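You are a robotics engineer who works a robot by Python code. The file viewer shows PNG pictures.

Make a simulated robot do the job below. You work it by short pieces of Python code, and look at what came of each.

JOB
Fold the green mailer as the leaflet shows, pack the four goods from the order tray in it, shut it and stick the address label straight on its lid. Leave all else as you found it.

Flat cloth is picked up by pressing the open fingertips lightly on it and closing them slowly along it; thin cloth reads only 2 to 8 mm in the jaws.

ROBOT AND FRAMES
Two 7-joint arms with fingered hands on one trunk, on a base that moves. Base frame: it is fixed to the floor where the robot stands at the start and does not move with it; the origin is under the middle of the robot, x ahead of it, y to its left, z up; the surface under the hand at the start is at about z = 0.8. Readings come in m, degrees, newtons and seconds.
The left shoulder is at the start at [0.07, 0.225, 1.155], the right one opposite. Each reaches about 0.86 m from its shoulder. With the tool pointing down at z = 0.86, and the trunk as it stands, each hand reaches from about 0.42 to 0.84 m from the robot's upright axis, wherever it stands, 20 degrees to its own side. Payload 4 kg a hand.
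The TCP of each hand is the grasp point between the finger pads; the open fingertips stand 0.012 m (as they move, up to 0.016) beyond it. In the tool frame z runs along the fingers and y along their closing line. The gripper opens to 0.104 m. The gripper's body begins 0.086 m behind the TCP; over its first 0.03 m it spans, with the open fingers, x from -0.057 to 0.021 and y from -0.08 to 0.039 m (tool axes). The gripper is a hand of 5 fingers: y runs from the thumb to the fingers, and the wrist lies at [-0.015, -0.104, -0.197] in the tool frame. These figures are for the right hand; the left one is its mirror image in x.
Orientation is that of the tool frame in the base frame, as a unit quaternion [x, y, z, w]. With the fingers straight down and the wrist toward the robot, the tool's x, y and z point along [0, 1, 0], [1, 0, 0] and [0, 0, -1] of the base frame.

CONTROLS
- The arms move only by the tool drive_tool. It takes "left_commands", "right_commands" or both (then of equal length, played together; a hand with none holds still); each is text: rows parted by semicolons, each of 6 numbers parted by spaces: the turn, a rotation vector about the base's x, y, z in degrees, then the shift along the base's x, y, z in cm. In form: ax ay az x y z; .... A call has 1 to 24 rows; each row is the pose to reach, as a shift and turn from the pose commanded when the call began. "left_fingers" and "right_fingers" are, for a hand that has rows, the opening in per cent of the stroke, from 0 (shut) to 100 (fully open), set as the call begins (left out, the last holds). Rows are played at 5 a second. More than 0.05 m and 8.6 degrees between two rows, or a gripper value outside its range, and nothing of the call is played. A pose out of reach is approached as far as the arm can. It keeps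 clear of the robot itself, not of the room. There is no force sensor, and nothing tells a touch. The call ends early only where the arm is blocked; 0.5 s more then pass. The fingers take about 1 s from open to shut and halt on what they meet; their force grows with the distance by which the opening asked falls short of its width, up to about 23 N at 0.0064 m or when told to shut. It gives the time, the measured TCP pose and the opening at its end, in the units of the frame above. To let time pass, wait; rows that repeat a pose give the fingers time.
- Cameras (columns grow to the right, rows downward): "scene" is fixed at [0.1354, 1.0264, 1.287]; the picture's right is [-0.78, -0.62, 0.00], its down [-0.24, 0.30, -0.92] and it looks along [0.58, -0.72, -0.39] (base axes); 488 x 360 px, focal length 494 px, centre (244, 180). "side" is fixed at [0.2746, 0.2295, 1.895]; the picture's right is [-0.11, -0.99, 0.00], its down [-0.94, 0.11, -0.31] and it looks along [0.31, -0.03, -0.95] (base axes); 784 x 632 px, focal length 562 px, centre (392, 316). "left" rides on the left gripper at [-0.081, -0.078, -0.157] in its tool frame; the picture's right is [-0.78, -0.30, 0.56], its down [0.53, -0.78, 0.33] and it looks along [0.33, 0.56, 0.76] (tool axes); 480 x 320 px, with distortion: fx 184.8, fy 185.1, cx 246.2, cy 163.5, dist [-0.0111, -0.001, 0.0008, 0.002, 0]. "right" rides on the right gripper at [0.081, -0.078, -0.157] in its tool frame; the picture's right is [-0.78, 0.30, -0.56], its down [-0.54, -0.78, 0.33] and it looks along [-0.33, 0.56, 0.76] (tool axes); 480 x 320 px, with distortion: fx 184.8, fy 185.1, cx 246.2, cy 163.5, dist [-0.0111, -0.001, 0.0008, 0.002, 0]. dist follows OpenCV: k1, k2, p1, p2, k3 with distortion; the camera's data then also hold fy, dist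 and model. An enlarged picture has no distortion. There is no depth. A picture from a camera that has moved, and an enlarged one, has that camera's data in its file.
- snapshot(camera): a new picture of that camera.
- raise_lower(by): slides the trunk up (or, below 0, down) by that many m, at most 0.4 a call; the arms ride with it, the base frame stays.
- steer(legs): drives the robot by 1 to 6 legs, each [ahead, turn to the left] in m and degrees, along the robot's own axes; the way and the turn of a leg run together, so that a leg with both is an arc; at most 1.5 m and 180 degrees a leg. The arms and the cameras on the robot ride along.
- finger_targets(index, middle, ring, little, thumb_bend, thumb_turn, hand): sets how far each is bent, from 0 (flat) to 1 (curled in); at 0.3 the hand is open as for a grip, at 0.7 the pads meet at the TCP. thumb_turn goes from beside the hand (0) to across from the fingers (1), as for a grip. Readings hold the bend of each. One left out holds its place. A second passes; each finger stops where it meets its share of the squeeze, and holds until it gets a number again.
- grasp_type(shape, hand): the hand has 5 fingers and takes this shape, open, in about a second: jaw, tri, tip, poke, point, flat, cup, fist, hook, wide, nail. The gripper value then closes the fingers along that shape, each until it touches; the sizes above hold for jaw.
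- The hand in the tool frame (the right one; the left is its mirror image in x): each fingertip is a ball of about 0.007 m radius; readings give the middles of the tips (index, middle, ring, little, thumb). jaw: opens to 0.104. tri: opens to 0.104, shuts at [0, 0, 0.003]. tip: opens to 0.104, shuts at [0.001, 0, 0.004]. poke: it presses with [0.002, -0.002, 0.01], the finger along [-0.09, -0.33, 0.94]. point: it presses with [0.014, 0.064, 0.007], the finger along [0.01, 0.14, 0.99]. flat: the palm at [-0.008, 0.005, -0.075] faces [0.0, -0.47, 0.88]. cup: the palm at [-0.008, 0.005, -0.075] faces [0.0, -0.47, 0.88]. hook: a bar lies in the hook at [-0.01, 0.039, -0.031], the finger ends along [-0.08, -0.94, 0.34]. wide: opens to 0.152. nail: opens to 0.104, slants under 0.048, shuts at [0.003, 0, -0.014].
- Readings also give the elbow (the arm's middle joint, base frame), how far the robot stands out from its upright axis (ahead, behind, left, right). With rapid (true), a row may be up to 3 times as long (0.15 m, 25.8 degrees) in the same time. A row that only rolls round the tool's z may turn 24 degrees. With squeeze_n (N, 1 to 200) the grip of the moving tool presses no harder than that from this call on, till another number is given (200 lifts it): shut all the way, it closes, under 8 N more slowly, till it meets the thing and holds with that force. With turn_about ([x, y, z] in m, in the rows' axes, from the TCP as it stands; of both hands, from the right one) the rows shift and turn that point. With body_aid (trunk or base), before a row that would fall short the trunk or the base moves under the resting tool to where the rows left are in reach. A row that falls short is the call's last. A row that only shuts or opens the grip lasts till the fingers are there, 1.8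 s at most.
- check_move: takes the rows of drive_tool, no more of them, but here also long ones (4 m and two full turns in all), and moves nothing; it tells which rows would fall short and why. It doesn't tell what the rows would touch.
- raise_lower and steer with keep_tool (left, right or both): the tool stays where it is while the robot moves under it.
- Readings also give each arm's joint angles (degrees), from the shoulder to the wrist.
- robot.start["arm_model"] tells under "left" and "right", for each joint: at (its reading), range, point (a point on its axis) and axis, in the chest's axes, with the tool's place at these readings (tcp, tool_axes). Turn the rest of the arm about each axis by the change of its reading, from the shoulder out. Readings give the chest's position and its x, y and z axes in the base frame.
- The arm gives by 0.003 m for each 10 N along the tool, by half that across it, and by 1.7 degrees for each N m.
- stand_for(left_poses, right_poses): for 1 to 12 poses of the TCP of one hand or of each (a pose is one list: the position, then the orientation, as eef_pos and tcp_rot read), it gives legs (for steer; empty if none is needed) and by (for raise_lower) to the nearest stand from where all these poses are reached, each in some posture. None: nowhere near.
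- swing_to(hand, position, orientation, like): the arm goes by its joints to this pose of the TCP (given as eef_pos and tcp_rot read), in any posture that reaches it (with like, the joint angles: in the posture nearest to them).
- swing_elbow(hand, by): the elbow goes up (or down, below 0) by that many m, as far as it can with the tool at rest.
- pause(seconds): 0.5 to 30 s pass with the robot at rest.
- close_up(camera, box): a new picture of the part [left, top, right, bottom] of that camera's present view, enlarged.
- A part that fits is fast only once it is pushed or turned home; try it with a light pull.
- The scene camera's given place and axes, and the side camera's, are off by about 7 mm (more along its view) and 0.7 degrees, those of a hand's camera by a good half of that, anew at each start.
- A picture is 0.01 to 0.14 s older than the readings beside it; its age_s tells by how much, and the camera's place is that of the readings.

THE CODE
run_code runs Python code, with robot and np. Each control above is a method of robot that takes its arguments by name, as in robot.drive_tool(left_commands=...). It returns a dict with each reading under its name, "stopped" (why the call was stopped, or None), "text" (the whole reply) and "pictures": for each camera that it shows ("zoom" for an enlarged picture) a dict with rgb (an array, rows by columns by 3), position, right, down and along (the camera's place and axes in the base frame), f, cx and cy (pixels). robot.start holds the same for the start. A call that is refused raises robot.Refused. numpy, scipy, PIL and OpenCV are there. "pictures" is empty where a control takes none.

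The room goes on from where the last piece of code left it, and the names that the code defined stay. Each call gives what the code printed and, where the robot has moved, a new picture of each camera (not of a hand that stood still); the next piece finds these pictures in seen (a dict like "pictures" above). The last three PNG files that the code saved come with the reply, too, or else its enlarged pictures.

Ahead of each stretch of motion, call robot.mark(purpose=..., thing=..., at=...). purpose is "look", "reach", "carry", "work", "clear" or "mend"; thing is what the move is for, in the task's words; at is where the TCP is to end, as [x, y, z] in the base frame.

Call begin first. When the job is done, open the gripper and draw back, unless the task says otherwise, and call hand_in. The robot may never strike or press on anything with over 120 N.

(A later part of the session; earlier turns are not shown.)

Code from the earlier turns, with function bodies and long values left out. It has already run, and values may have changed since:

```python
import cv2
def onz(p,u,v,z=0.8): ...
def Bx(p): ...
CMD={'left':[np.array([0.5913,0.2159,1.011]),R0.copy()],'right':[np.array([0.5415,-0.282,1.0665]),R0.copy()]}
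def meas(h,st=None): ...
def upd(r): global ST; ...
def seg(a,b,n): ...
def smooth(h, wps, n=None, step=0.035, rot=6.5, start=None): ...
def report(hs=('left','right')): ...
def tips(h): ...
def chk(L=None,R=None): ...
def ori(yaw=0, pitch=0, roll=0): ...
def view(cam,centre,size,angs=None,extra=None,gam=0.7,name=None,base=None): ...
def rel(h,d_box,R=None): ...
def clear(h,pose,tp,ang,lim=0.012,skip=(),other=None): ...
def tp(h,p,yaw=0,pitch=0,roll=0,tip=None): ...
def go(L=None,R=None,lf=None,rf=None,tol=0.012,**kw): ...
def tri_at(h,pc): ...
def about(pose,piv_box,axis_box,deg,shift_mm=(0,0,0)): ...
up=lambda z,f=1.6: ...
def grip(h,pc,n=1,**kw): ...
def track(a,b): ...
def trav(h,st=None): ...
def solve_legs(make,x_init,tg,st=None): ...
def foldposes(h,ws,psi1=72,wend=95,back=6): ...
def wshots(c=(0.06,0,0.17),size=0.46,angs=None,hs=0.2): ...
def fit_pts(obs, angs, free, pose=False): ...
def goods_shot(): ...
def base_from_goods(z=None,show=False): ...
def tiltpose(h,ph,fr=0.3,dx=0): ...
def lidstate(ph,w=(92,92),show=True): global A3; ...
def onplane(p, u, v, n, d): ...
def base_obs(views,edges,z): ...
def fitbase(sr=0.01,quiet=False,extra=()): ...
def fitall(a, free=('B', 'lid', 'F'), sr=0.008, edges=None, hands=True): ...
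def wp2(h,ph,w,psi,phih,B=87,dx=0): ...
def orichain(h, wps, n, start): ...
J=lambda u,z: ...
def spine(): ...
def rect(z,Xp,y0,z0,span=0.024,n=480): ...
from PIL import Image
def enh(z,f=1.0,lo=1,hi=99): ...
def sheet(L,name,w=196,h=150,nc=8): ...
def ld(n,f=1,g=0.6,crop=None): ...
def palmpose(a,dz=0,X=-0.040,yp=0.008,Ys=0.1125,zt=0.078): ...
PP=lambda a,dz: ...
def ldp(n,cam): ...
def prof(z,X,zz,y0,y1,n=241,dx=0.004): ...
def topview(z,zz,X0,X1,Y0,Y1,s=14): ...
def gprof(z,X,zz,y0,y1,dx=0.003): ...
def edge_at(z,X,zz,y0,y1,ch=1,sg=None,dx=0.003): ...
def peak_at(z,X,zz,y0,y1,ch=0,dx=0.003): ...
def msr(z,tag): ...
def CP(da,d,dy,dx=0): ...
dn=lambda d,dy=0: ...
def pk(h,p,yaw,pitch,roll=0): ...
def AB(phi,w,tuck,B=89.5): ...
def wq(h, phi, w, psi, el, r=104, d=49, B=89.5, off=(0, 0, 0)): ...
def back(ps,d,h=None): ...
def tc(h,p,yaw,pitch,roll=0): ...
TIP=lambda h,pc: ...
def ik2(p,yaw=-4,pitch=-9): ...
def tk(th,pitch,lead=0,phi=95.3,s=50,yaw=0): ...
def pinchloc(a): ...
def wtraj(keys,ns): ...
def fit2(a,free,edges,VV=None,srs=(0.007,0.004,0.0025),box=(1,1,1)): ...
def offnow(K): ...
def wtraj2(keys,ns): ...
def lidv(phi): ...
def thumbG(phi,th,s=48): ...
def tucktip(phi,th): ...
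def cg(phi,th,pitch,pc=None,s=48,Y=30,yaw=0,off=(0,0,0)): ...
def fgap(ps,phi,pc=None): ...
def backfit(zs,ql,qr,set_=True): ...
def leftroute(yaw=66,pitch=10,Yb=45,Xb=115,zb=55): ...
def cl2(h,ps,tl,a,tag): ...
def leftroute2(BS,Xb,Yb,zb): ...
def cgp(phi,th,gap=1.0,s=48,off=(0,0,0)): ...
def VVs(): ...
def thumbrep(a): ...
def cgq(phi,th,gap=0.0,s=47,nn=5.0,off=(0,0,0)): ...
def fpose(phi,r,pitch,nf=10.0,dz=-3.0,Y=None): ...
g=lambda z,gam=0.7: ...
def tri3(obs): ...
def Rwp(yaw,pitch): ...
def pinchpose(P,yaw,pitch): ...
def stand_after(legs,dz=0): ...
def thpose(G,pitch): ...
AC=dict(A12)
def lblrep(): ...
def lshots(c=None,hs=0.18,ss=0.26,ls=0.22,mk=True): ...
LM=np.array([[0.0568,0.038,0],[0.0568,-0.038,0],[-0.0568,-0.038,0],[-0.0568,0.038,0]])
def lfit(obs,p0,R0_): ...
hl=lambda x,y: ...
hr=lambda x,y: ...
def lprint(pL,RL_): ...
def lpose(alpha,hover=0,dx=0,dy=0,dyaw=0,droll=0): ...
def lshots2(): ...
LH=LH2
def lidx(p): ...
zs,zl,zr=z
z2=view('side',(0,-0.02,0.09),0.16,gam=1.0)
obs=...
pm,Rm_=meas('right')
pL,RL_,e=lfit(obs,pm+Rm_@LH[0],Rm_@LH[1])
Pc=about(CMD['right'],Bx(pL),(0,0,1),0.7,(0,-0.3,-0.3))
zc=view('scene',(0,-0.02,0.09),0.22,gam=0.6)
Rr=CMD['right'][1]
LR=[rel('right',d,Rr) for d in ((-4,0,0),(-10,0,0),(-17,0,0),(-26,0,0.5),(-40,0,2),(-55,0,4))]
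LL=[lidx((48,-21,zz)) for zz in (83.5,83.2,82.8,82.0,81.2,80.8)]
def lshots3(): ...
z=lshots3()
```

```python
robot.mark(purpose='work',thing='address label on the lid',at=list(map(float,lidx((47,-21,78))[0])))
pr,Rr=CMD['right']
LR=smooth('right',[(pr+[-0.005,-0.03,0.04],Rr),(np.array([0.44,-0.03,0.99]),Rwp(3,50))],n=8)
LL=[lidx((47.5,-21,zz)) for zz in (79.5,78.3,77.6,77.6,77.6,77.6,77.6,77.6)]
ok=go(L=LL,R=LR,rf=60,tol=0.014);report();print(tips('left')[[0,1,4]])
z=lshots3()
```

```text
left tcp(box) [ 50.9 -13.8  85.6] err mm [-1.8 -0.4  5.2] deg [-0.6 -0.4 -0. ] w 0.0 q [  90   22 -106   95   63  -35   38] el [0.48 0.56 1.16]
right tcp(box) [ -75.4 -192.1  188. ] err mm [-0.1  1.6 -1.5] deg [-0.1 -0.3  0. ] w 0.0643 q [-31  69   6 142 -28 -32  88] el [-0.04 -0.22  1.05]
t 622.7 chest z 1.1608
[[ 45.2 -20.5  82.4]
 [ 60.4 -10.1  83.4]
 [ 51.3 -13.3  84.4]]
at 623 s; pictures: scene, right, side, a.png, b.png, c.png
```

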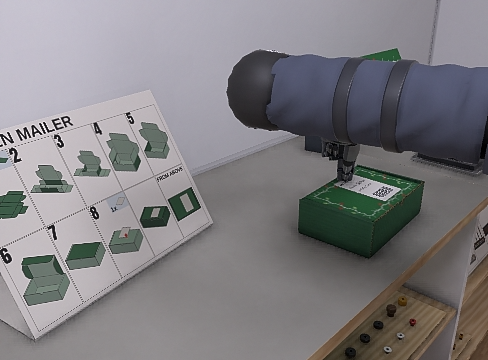

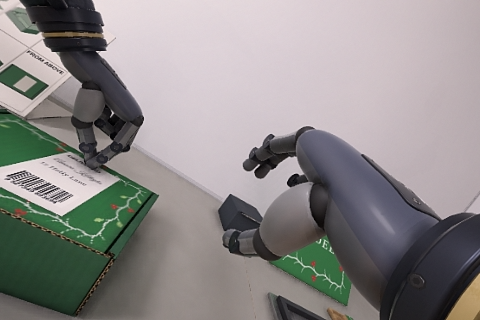

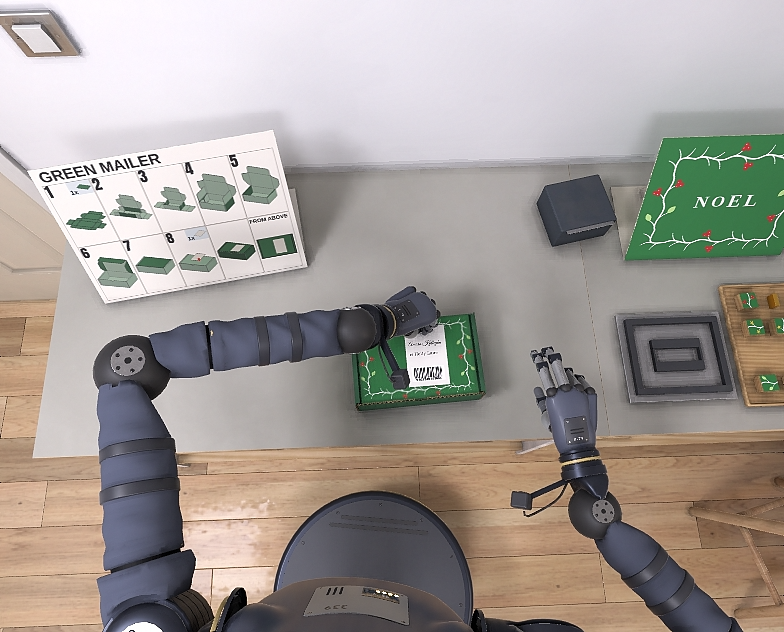

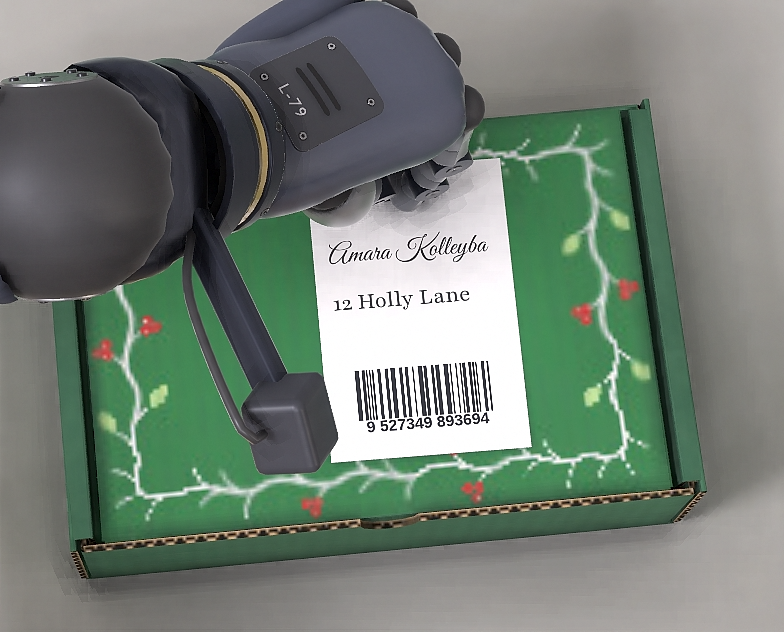

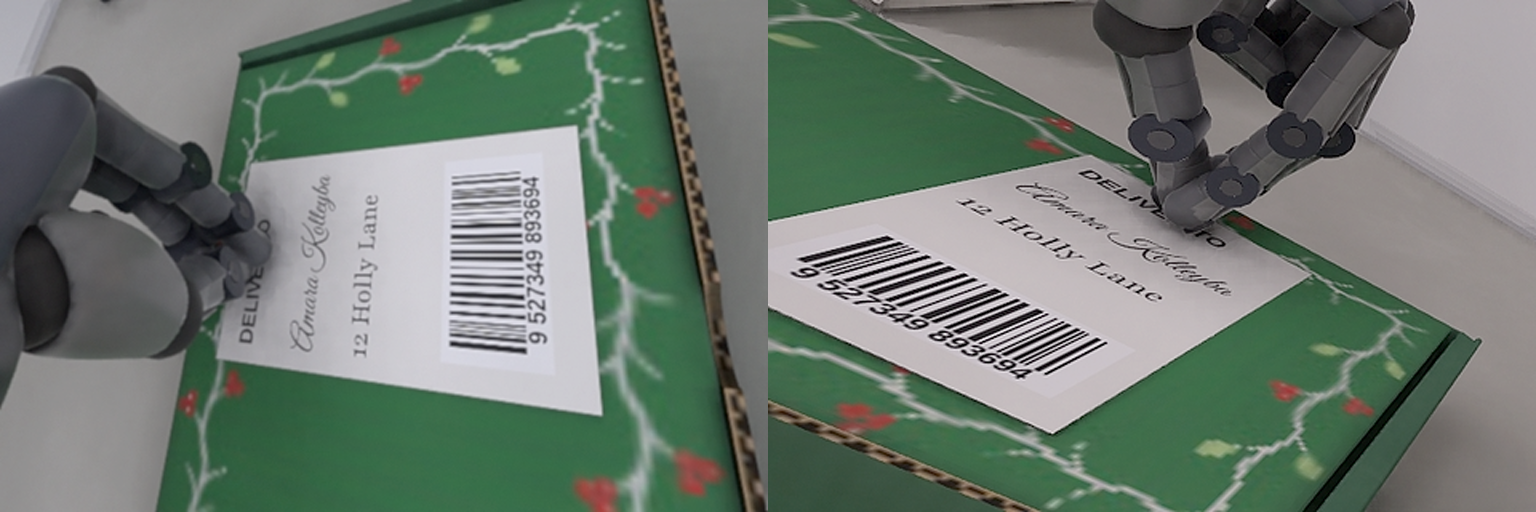

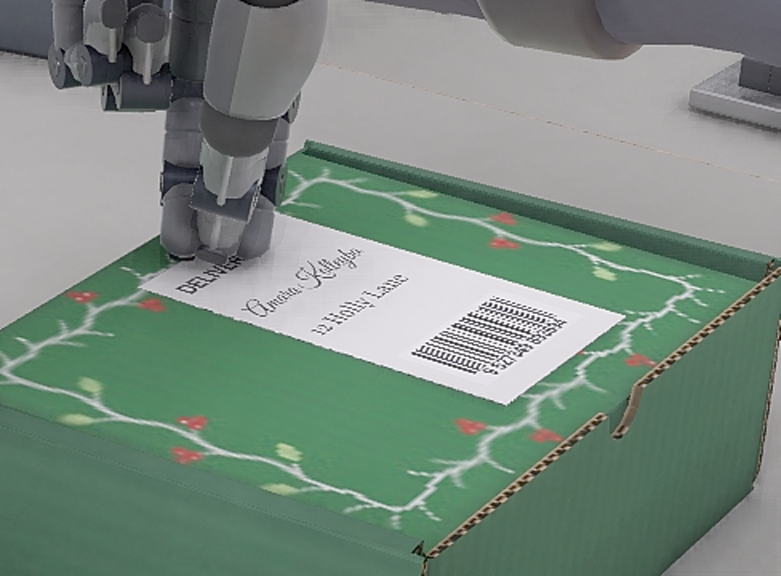

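```python
def lpress(X,zc): return tp('left',np.array([X,-20,zc])/1e3,80,1.5,0,tip=(0,0,0.0035))
surf=lambda X:75.0+X*0.021+7.3
up1=[lidx((47.5,-21,84)),lidx((46,-21,92))]
ok=go(L=up1)
a0=lpress(34,surf(34)+10)
L=seg(CMD['left'],a0,3)+[lpress(34,surf(34)+3)]
for i,X in enumerate((34,-2,-38)):
    if i: L+=[lpress(X+18,surf(X)+9),lpress(X,surf(X)+5)]
    L+=[lpress(X,surf(X)-2),lpress(X,surf(X)-5),lpress(X,surf(X)-5)]
    if i<2: L+=[lpress(X,surf(X)+4)]
print(len(L));chk(L=L)
```

```text
19
every row is in reach
left fingertips at the last pose, as now bent (base frame): [[0.471, 0.139, 0.876], [0.488, 0.145, 0.877], [0.502, 0.153, 0.945], [0.514, 0.157, 0.95], [0.479, 0.143, 0.878]]
at 624 s; pictures: scene, left, side
```

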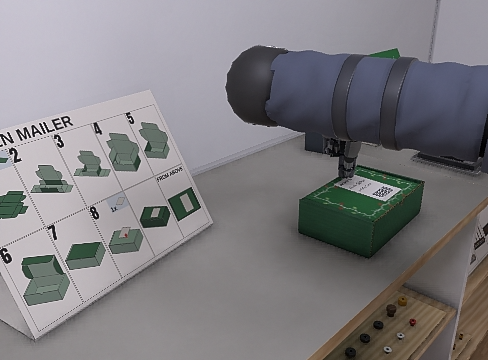

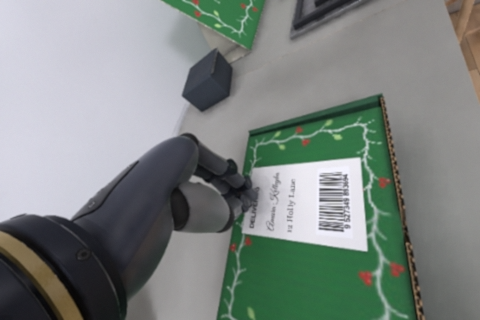

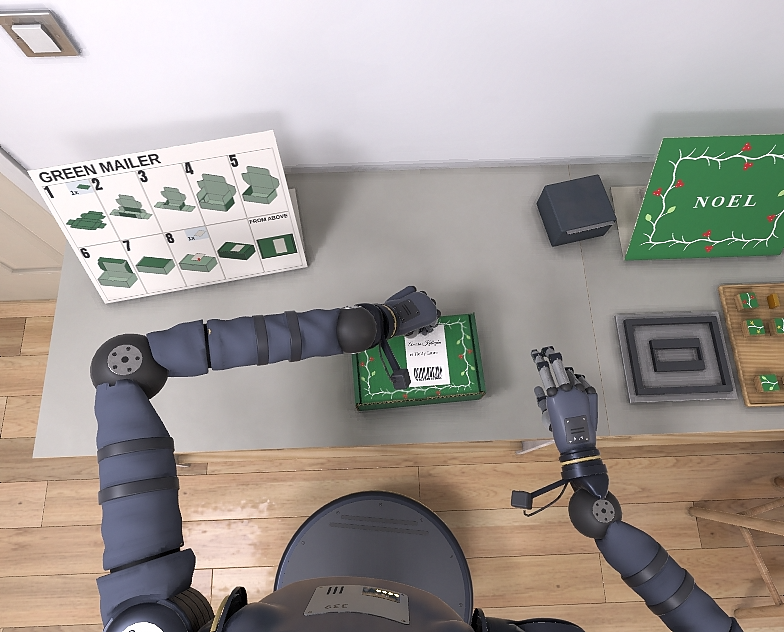

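```python
def pressrows(X,prev=None):
    L=[] if prev is None else [lpress(prev,surf(prev)+2),lpress(prev-3,surf(prev)+9),lpress(X+6,surf(X)+10),lpress(X,surf(X)+4)]
    return L+[lpress(X,surf(X)-1.5),lpress(X,surf(X)-4.5),lpress(X,surf(X)-4.5)]
L=seg(CMD['left'],a0,3)+[lpress(34,surf(34)+4)]+pressrows(34)+pressrows(-2,34)
robot.mark(purpose='work',thing='address label on the lid',at=list(map(float,lpress(-38,surf(-38))[0])))
ok=go(L=L,lf=35,tol=0.014);report(('left',));print(tips('left')[[0,1,4]])
z=lshots3()
```

```text
left tcp(box) [ -2.8 -19.9  85. ] err mm [-0.8 -0.   3.7] deg [ 0.1 -0.2 -0.1] w 0.0386 q [  92   20 -107   96   83  -36   11] el [0.48 0.55 1.17]
t 626.9 chest z 1.1633
[[ -7.3 -46.6  81.9]
 [ 10.5 -43.7  81.1]
 [ -8.8   6.7  82.2]]
at 627 s; pictures: scene, left, side, a.png, b.png, c.png
```

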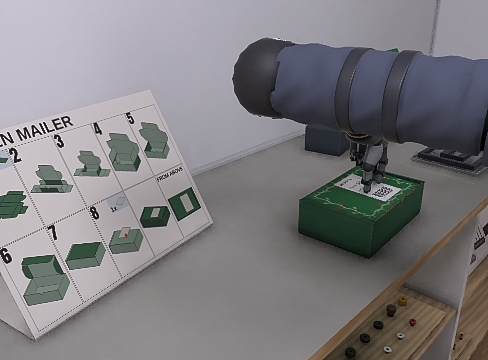

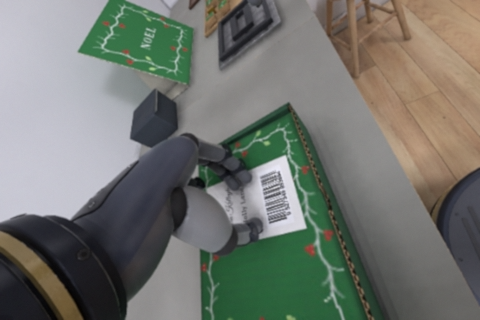

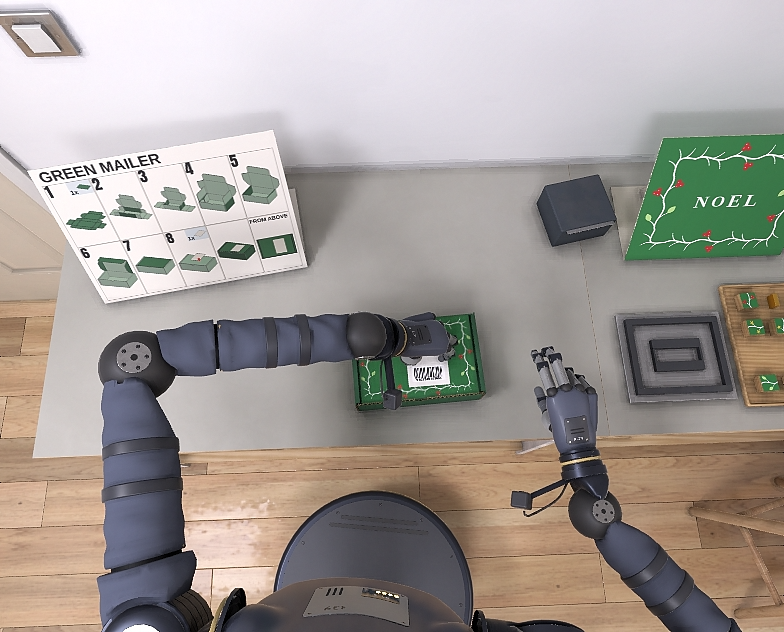

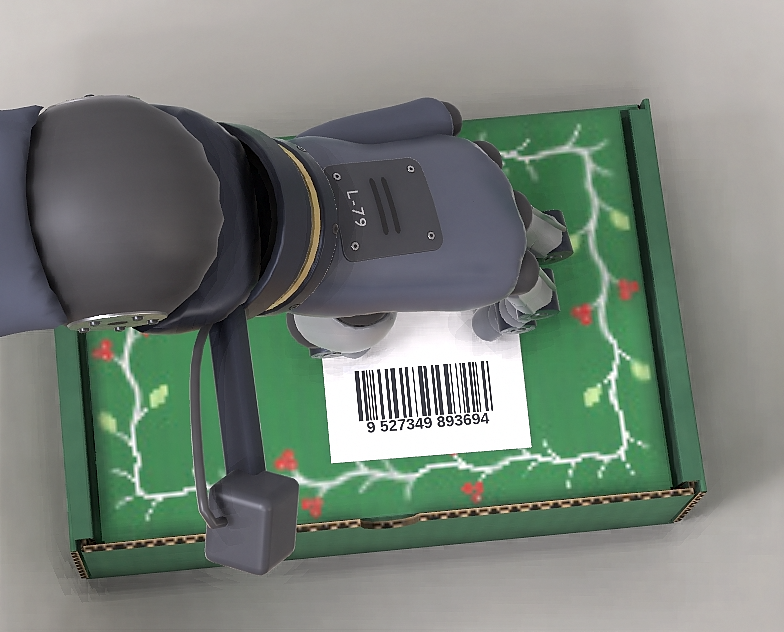

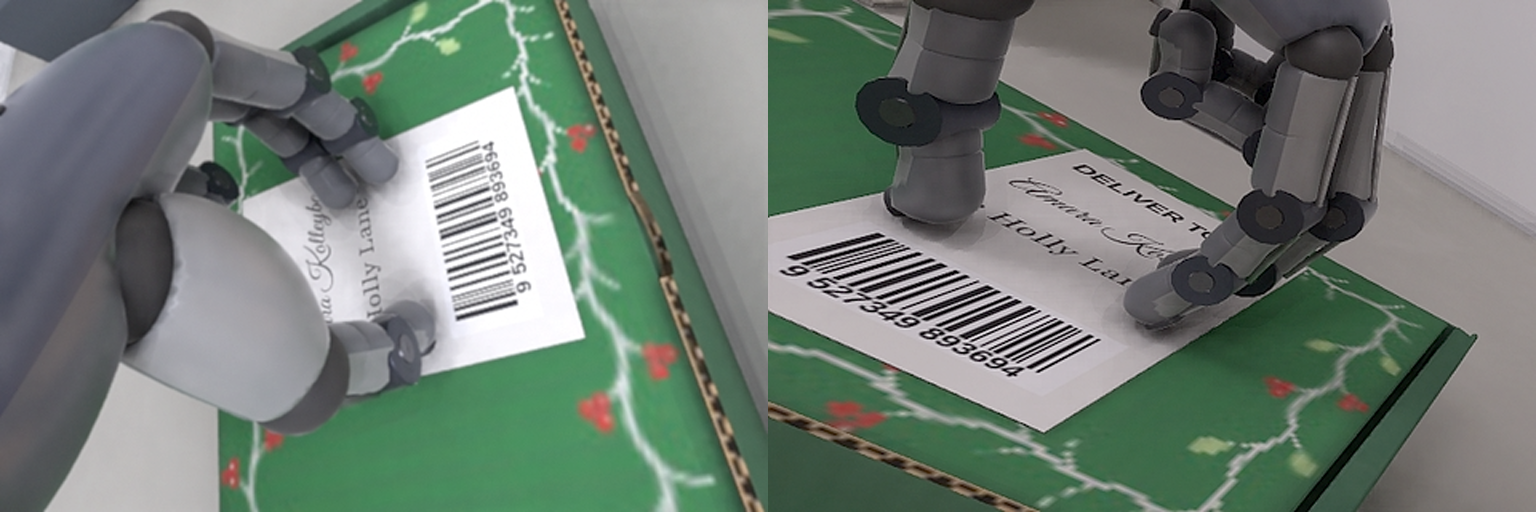

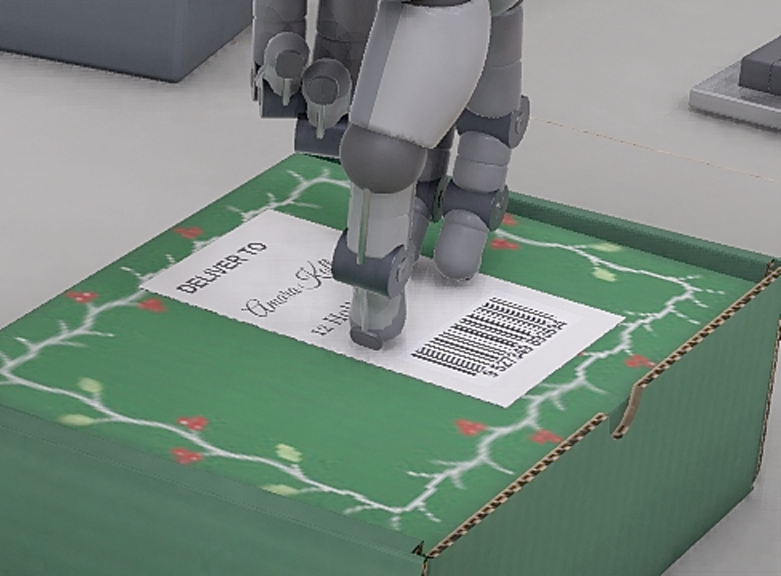

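```python
surf=lambda X:74.2+X*0.03+7.3
ok=go(L=pressrows(-38,-2),tol=0.014);report(('left',));print(tips('left')[[0,1,4]])
if ok:
    end=(np.array([0.46,0.36,1.02]),ori(-55,8,0))
    robot.mark(purpose='clear',thing='labelled mailer',at=list(map(float,end[0])))
    ok=go(L=[lpress(-38,surf(-38)+3),lpress(-38,surf(-38)+18)])
    pl,Rl=CMD['left']
    ok=go(L=smooth('left',[(pl+[0,0.02,0.09],Rl),end],n=9),lf=100)
report()
zs=view('side',(0,0,0.077),0.3,gam=0.9,name='a.png');zc=view('scene',(0,0,0.05),0.34,gam=0.6);zl=view('left',(0,0,0.06),0.34,gam=0.7);zr=view('right',(0,0,0.06),0.34,gam=0.7)
Image.fromarray(np.hstack([up(zl),up(zr)])).save('b.png');Image.fromarray(up(zc)).save('c.png')
```

```text
left tcp(box) [-39.6 -19.6  83.9] err mm [-1.6  0.3  4.5] deg [ 0.1 -0.2 -0.1] w 0.0376 q [  92   20 -107  103   74  -37   22] el [0.48 0.55 1.17]
t 628.4 chest z 1.1635
[[-44.1 -46.3  80.8]
 [-26.3 -43.4  80. ]
 [-43.3   7.   80.9]]
left tcp(box) [-62.1 198.5 219.3] err mm [-1.7  2.  -0.2] deg [ 0.   0.2 -0.1] w 0.102 q [ 108   67 -102  140   72  -49   38] el [0.34 0.78 1.21]
right tcp(box) [ -72.9 -192.1  187.6] err mm [ 2.4  1.6 -1.9] deg [ 0.  -0.2  0. ] w 0.0643 q [-30  68   4 142 -30 -31  88] el [-0.04 -0.22  1.05]
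t 631.7 chest z 1.1694
at 632 s; pictures: scene, left, side, a.png, b.png, c.png
```

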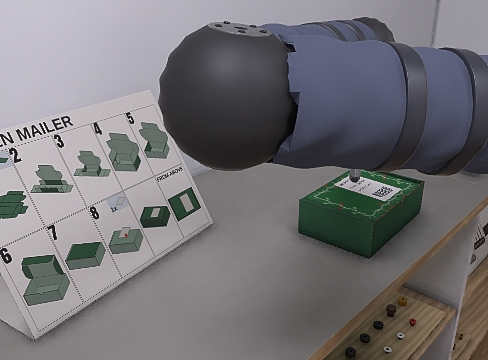

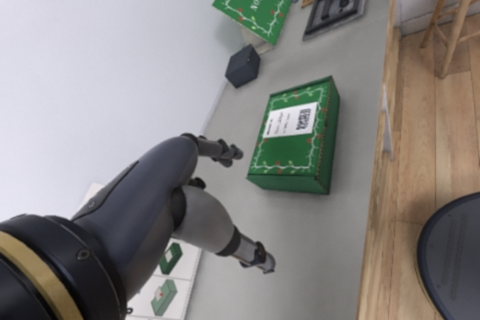

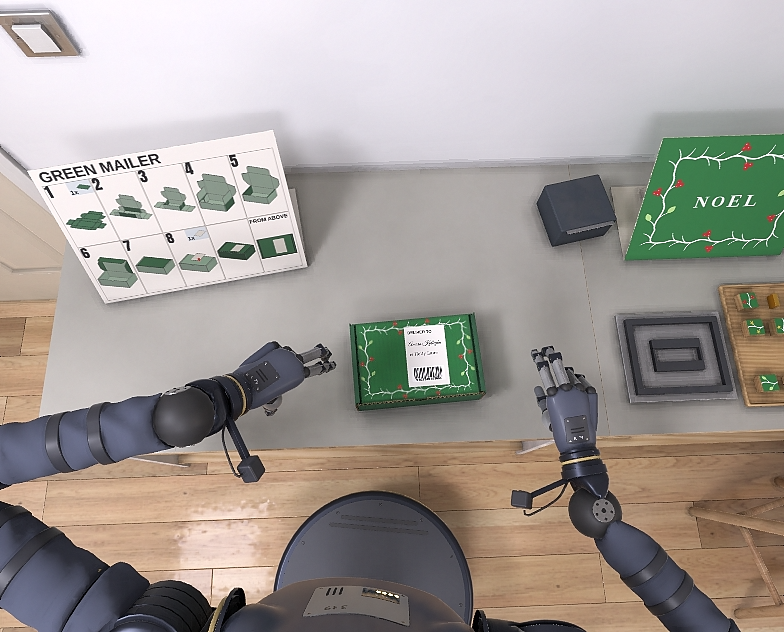

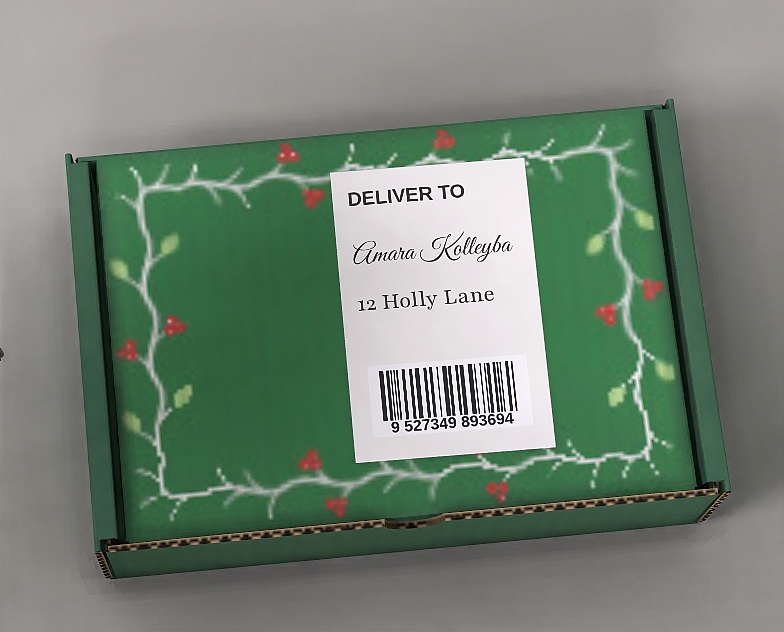

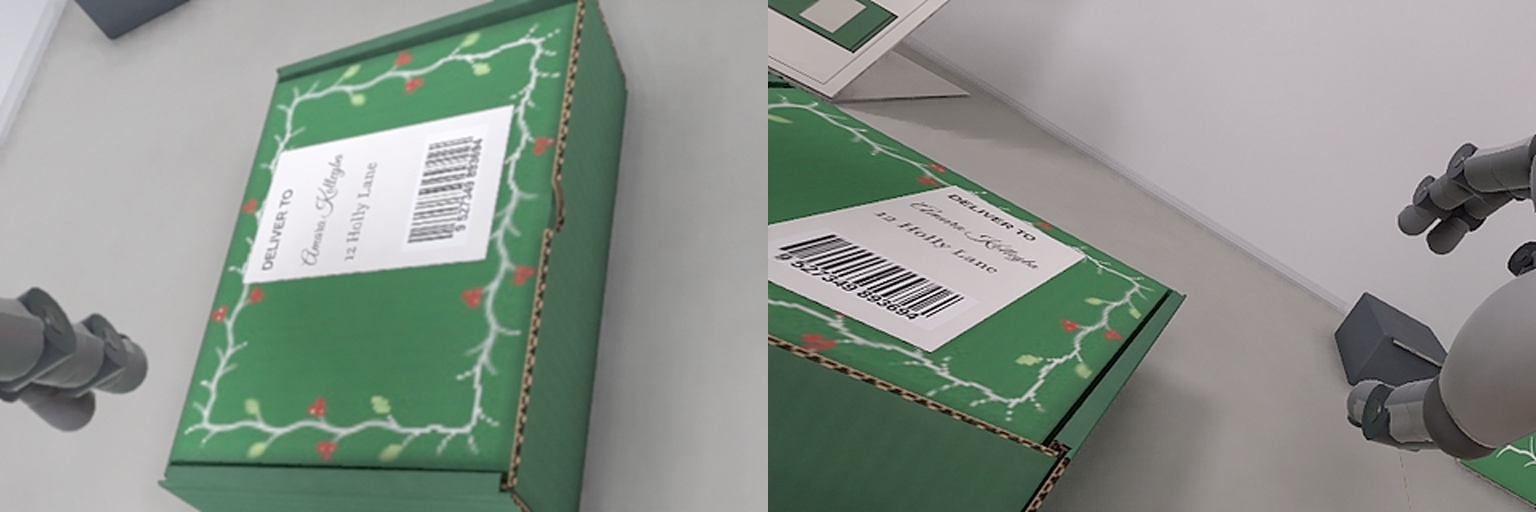

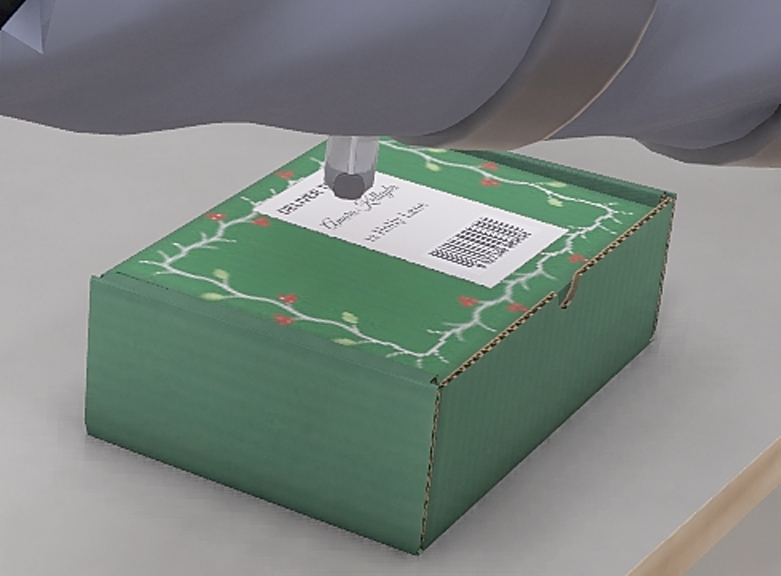

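```python
P=np.array([Bx(onz(zs,*q,0.8005+zz/1e3))*1e3 for q,zz in [((330.5,172.5),76),((524.5,157),76),((555.5,446.5),73),((355,462.5),73)]]);print(P.round(1),P.mean(0).round(1))
Q=np.array([Bx(onz(zs,*q,0.8005+zz/1e3))*1e3 for q,zz in [((97,157),76.5),((645,108),76.5),((696,487),72.5),((126,540),72.5)]]);print(Q.round(1),Q.mean(0).round(1))
def yawof(P):
    a=(P[0]+P[1]-P[2]-P[3]);b=(P[0]+P[3]-P[1]-P[2]);return np.degrees(np.arctan2(a[1],a[0])),np.degrees(np.arctan2(-b[0],b[1]))
print('label',yawof(P),'lid',yawof(Q))
s0=np.asarray(robot.start['pictures']['side']['rgb']).astype(np.uint8);s1=np.asarray(robot.snapshot(camera='side')['pictures']['side']['rgb']).astype(np.uint8)
Image.fromarray(np.hstack([s0,s1])).save('a.png')
c0=np.asarray(robot.start['pictures']['scene']['rgb']).astype(np.uint8);c1_=np.asarray(robot.snapshot(camera='scene')['pictures']['scene']['rgb']).astype(np.uint8)
Image.fromarray(cv2.resize(np.hstack([c0,c1_]),None,fx=1.6,fy=1.6)).save('b.png')
Image.fromarray(((s0.astype(float)+s1)/2).astype(np.uint8)).save('c.png')
```

```text
[[ 60.4  17.6  76. ]
 [ 59.4 -58.5  76. ]
 [-54.7 -56.3  73. ]
 [-53.5  19.9  73. ]] [  2.9 -19.3  74.5]
[[  75.3  107.7   76.5]
 [  74.7 -108.    76.5]
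 [ -75.  -107.2   72.5]
 [ -74.4  108.5   72.5]] [ 0.1  0.2 74.5]
label (np.float64(-1.1277264762030843), np.float64(-0.8260837917908055)) lid (np.float64(-0.30405298638737144), np.float64(-0.17132408229939888))
at 632 s; pictures: a.png, b.png, c.png
```

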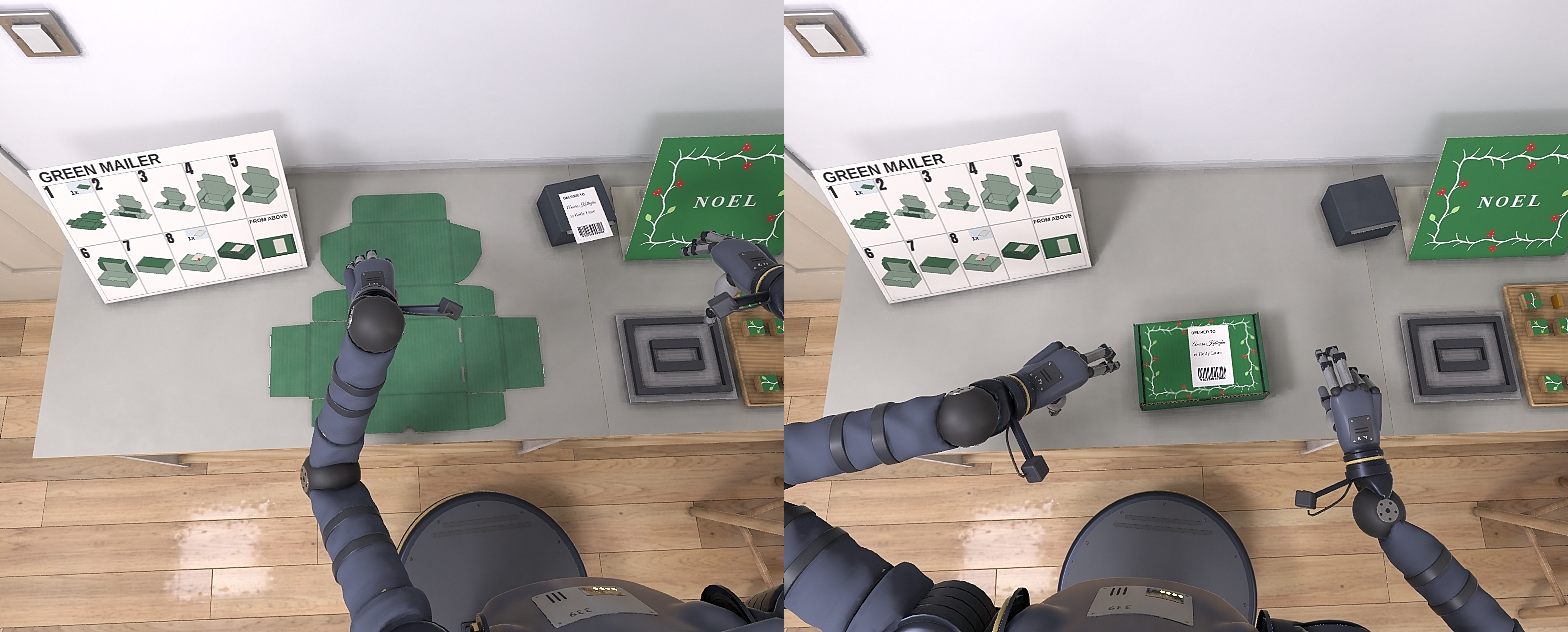

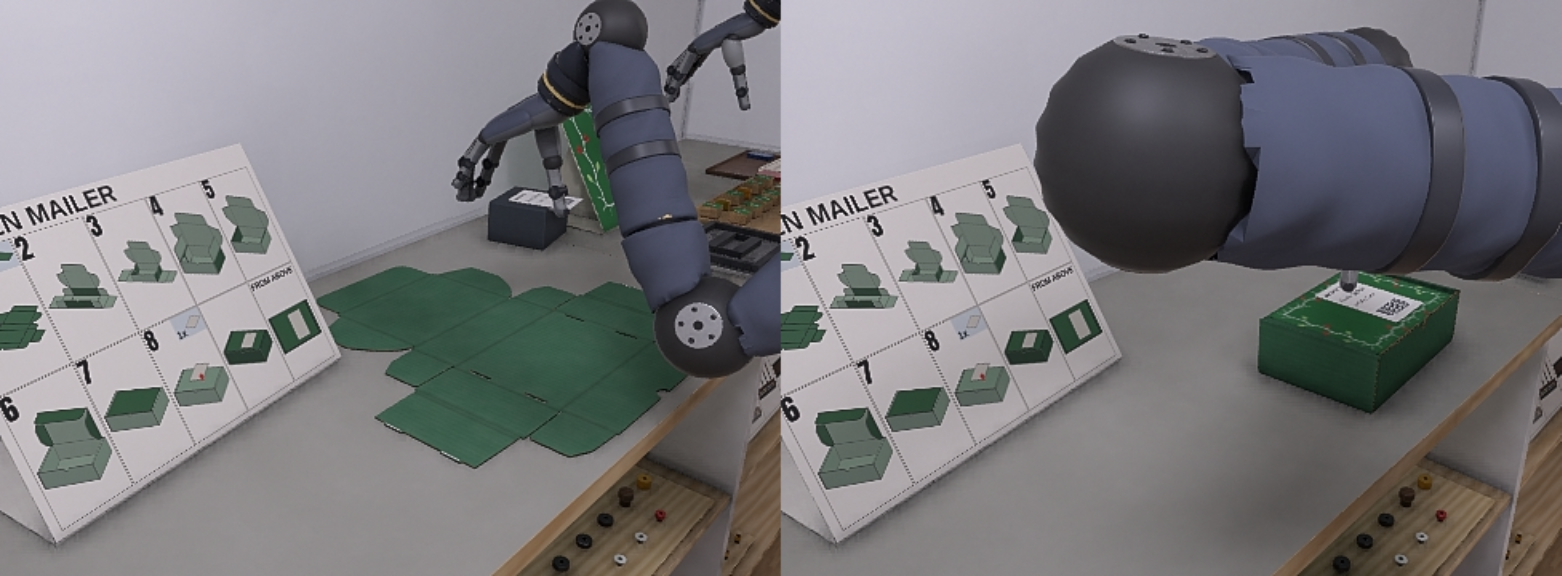

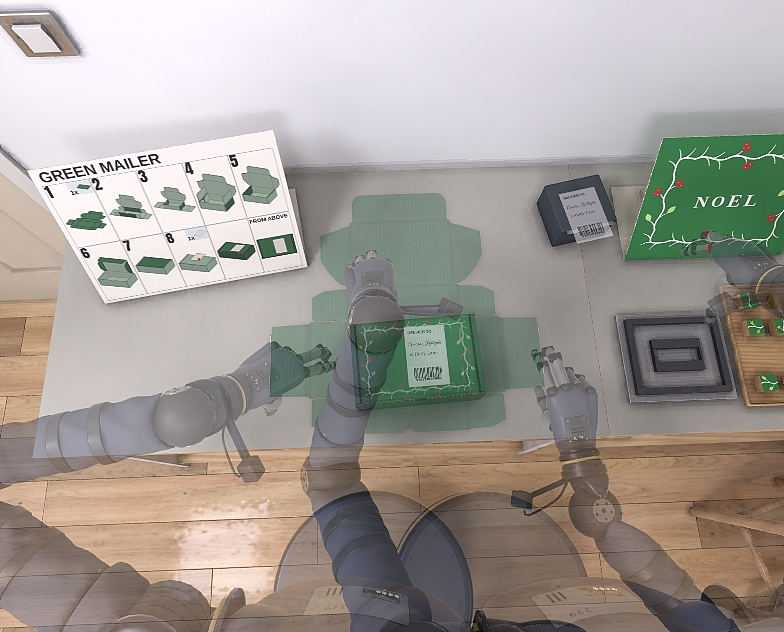

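```python
robot.mark(purpose='clear',thing='labelled mailer',at=list(map(float,CMD['right'][0])))
grip('right',100);upd(robot.pause(seconds=3));report()
zs=view('side',(0,0,0.077),0.3,gam=0.9,name='a.png');zc=view('scene',(-0.04,0.03,0.05),0.26,gam=0.6);zr=view('right',(-0.05,-0.06,0.06),0.24,gam=0.7)
Image.fromarray(np.hstack([up(zc)[:512],up(zr)])).save('b.png')
```

```text
left tcp(box) [-62.3 198.8 219.3] err mm [-1.9  2.3 -0.2] deg [ 0.   0.2 -0.1] w 0.102 q [ 108   67 -102  140   73  -49   38] el [0.34 0.78 1.21]
right tcp(box) [ -73.2 -191.7  187.9] err mm [ 2.1  2.  -1.6] deg [ 0.  -0.3  0.2] w 0.0966 q [-30  68   4 142 -30 -31  88] el [-0.04 -0.22  1.05]
t 640.0 chest z 1.1694
at 641 s; pictures: scene, right, side, a.png, b.png
```

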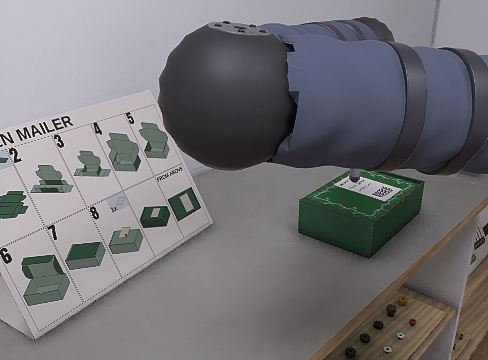

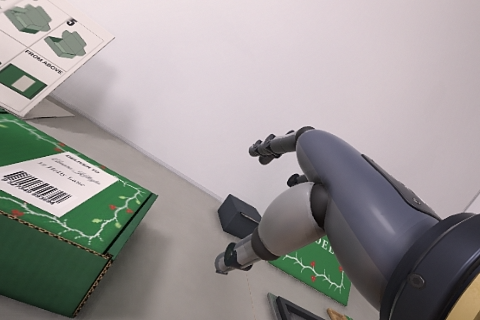

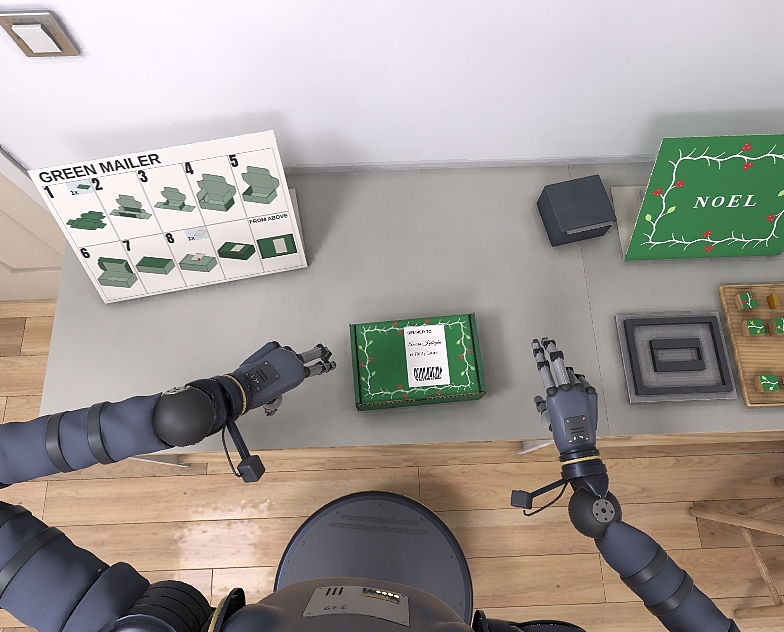

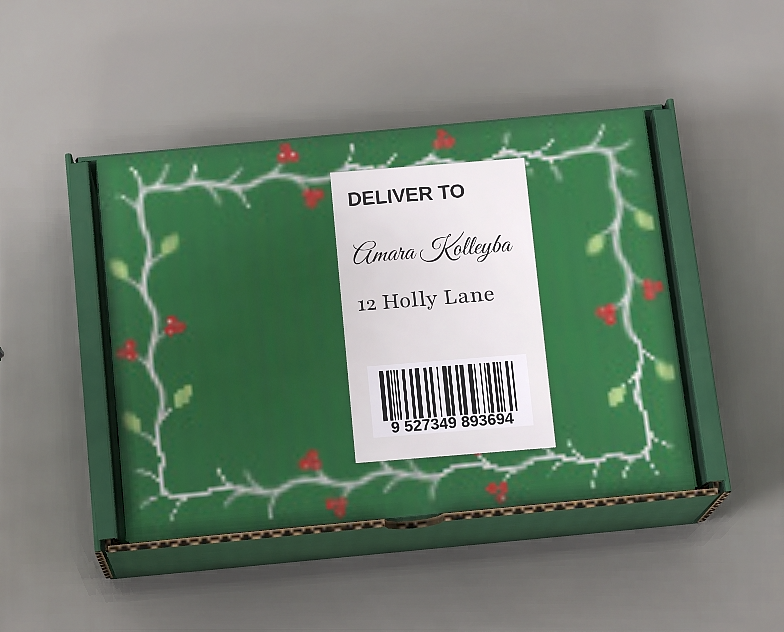

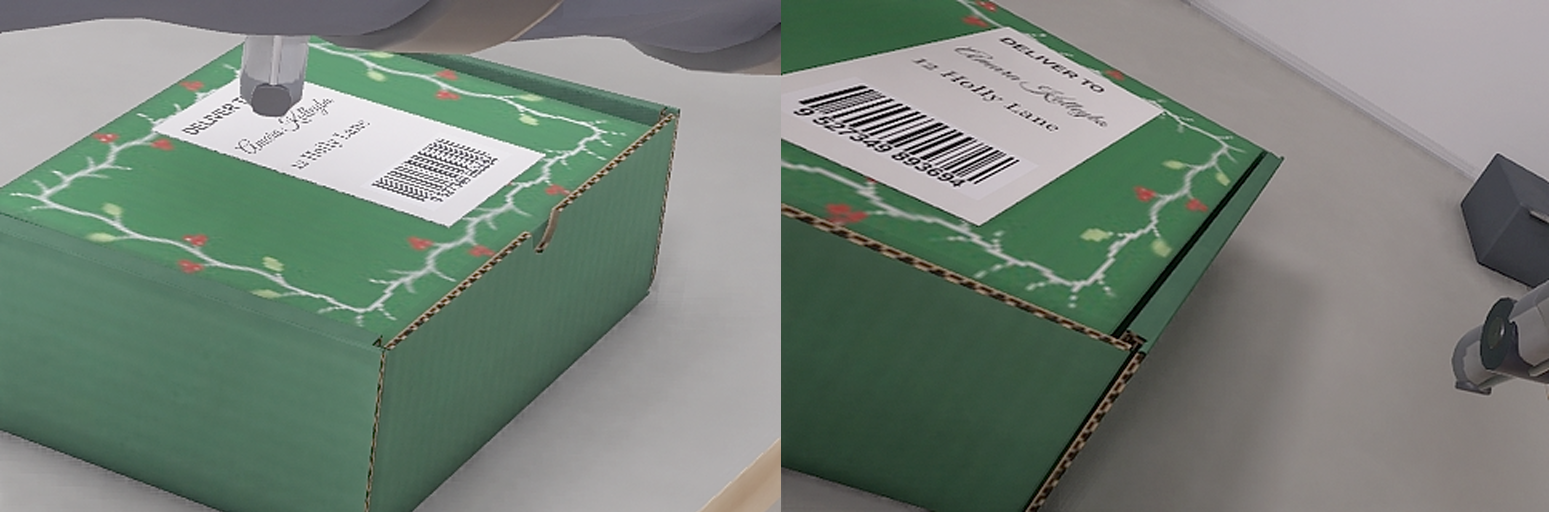

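Request:
hand_in()

```text
Handed in.
```

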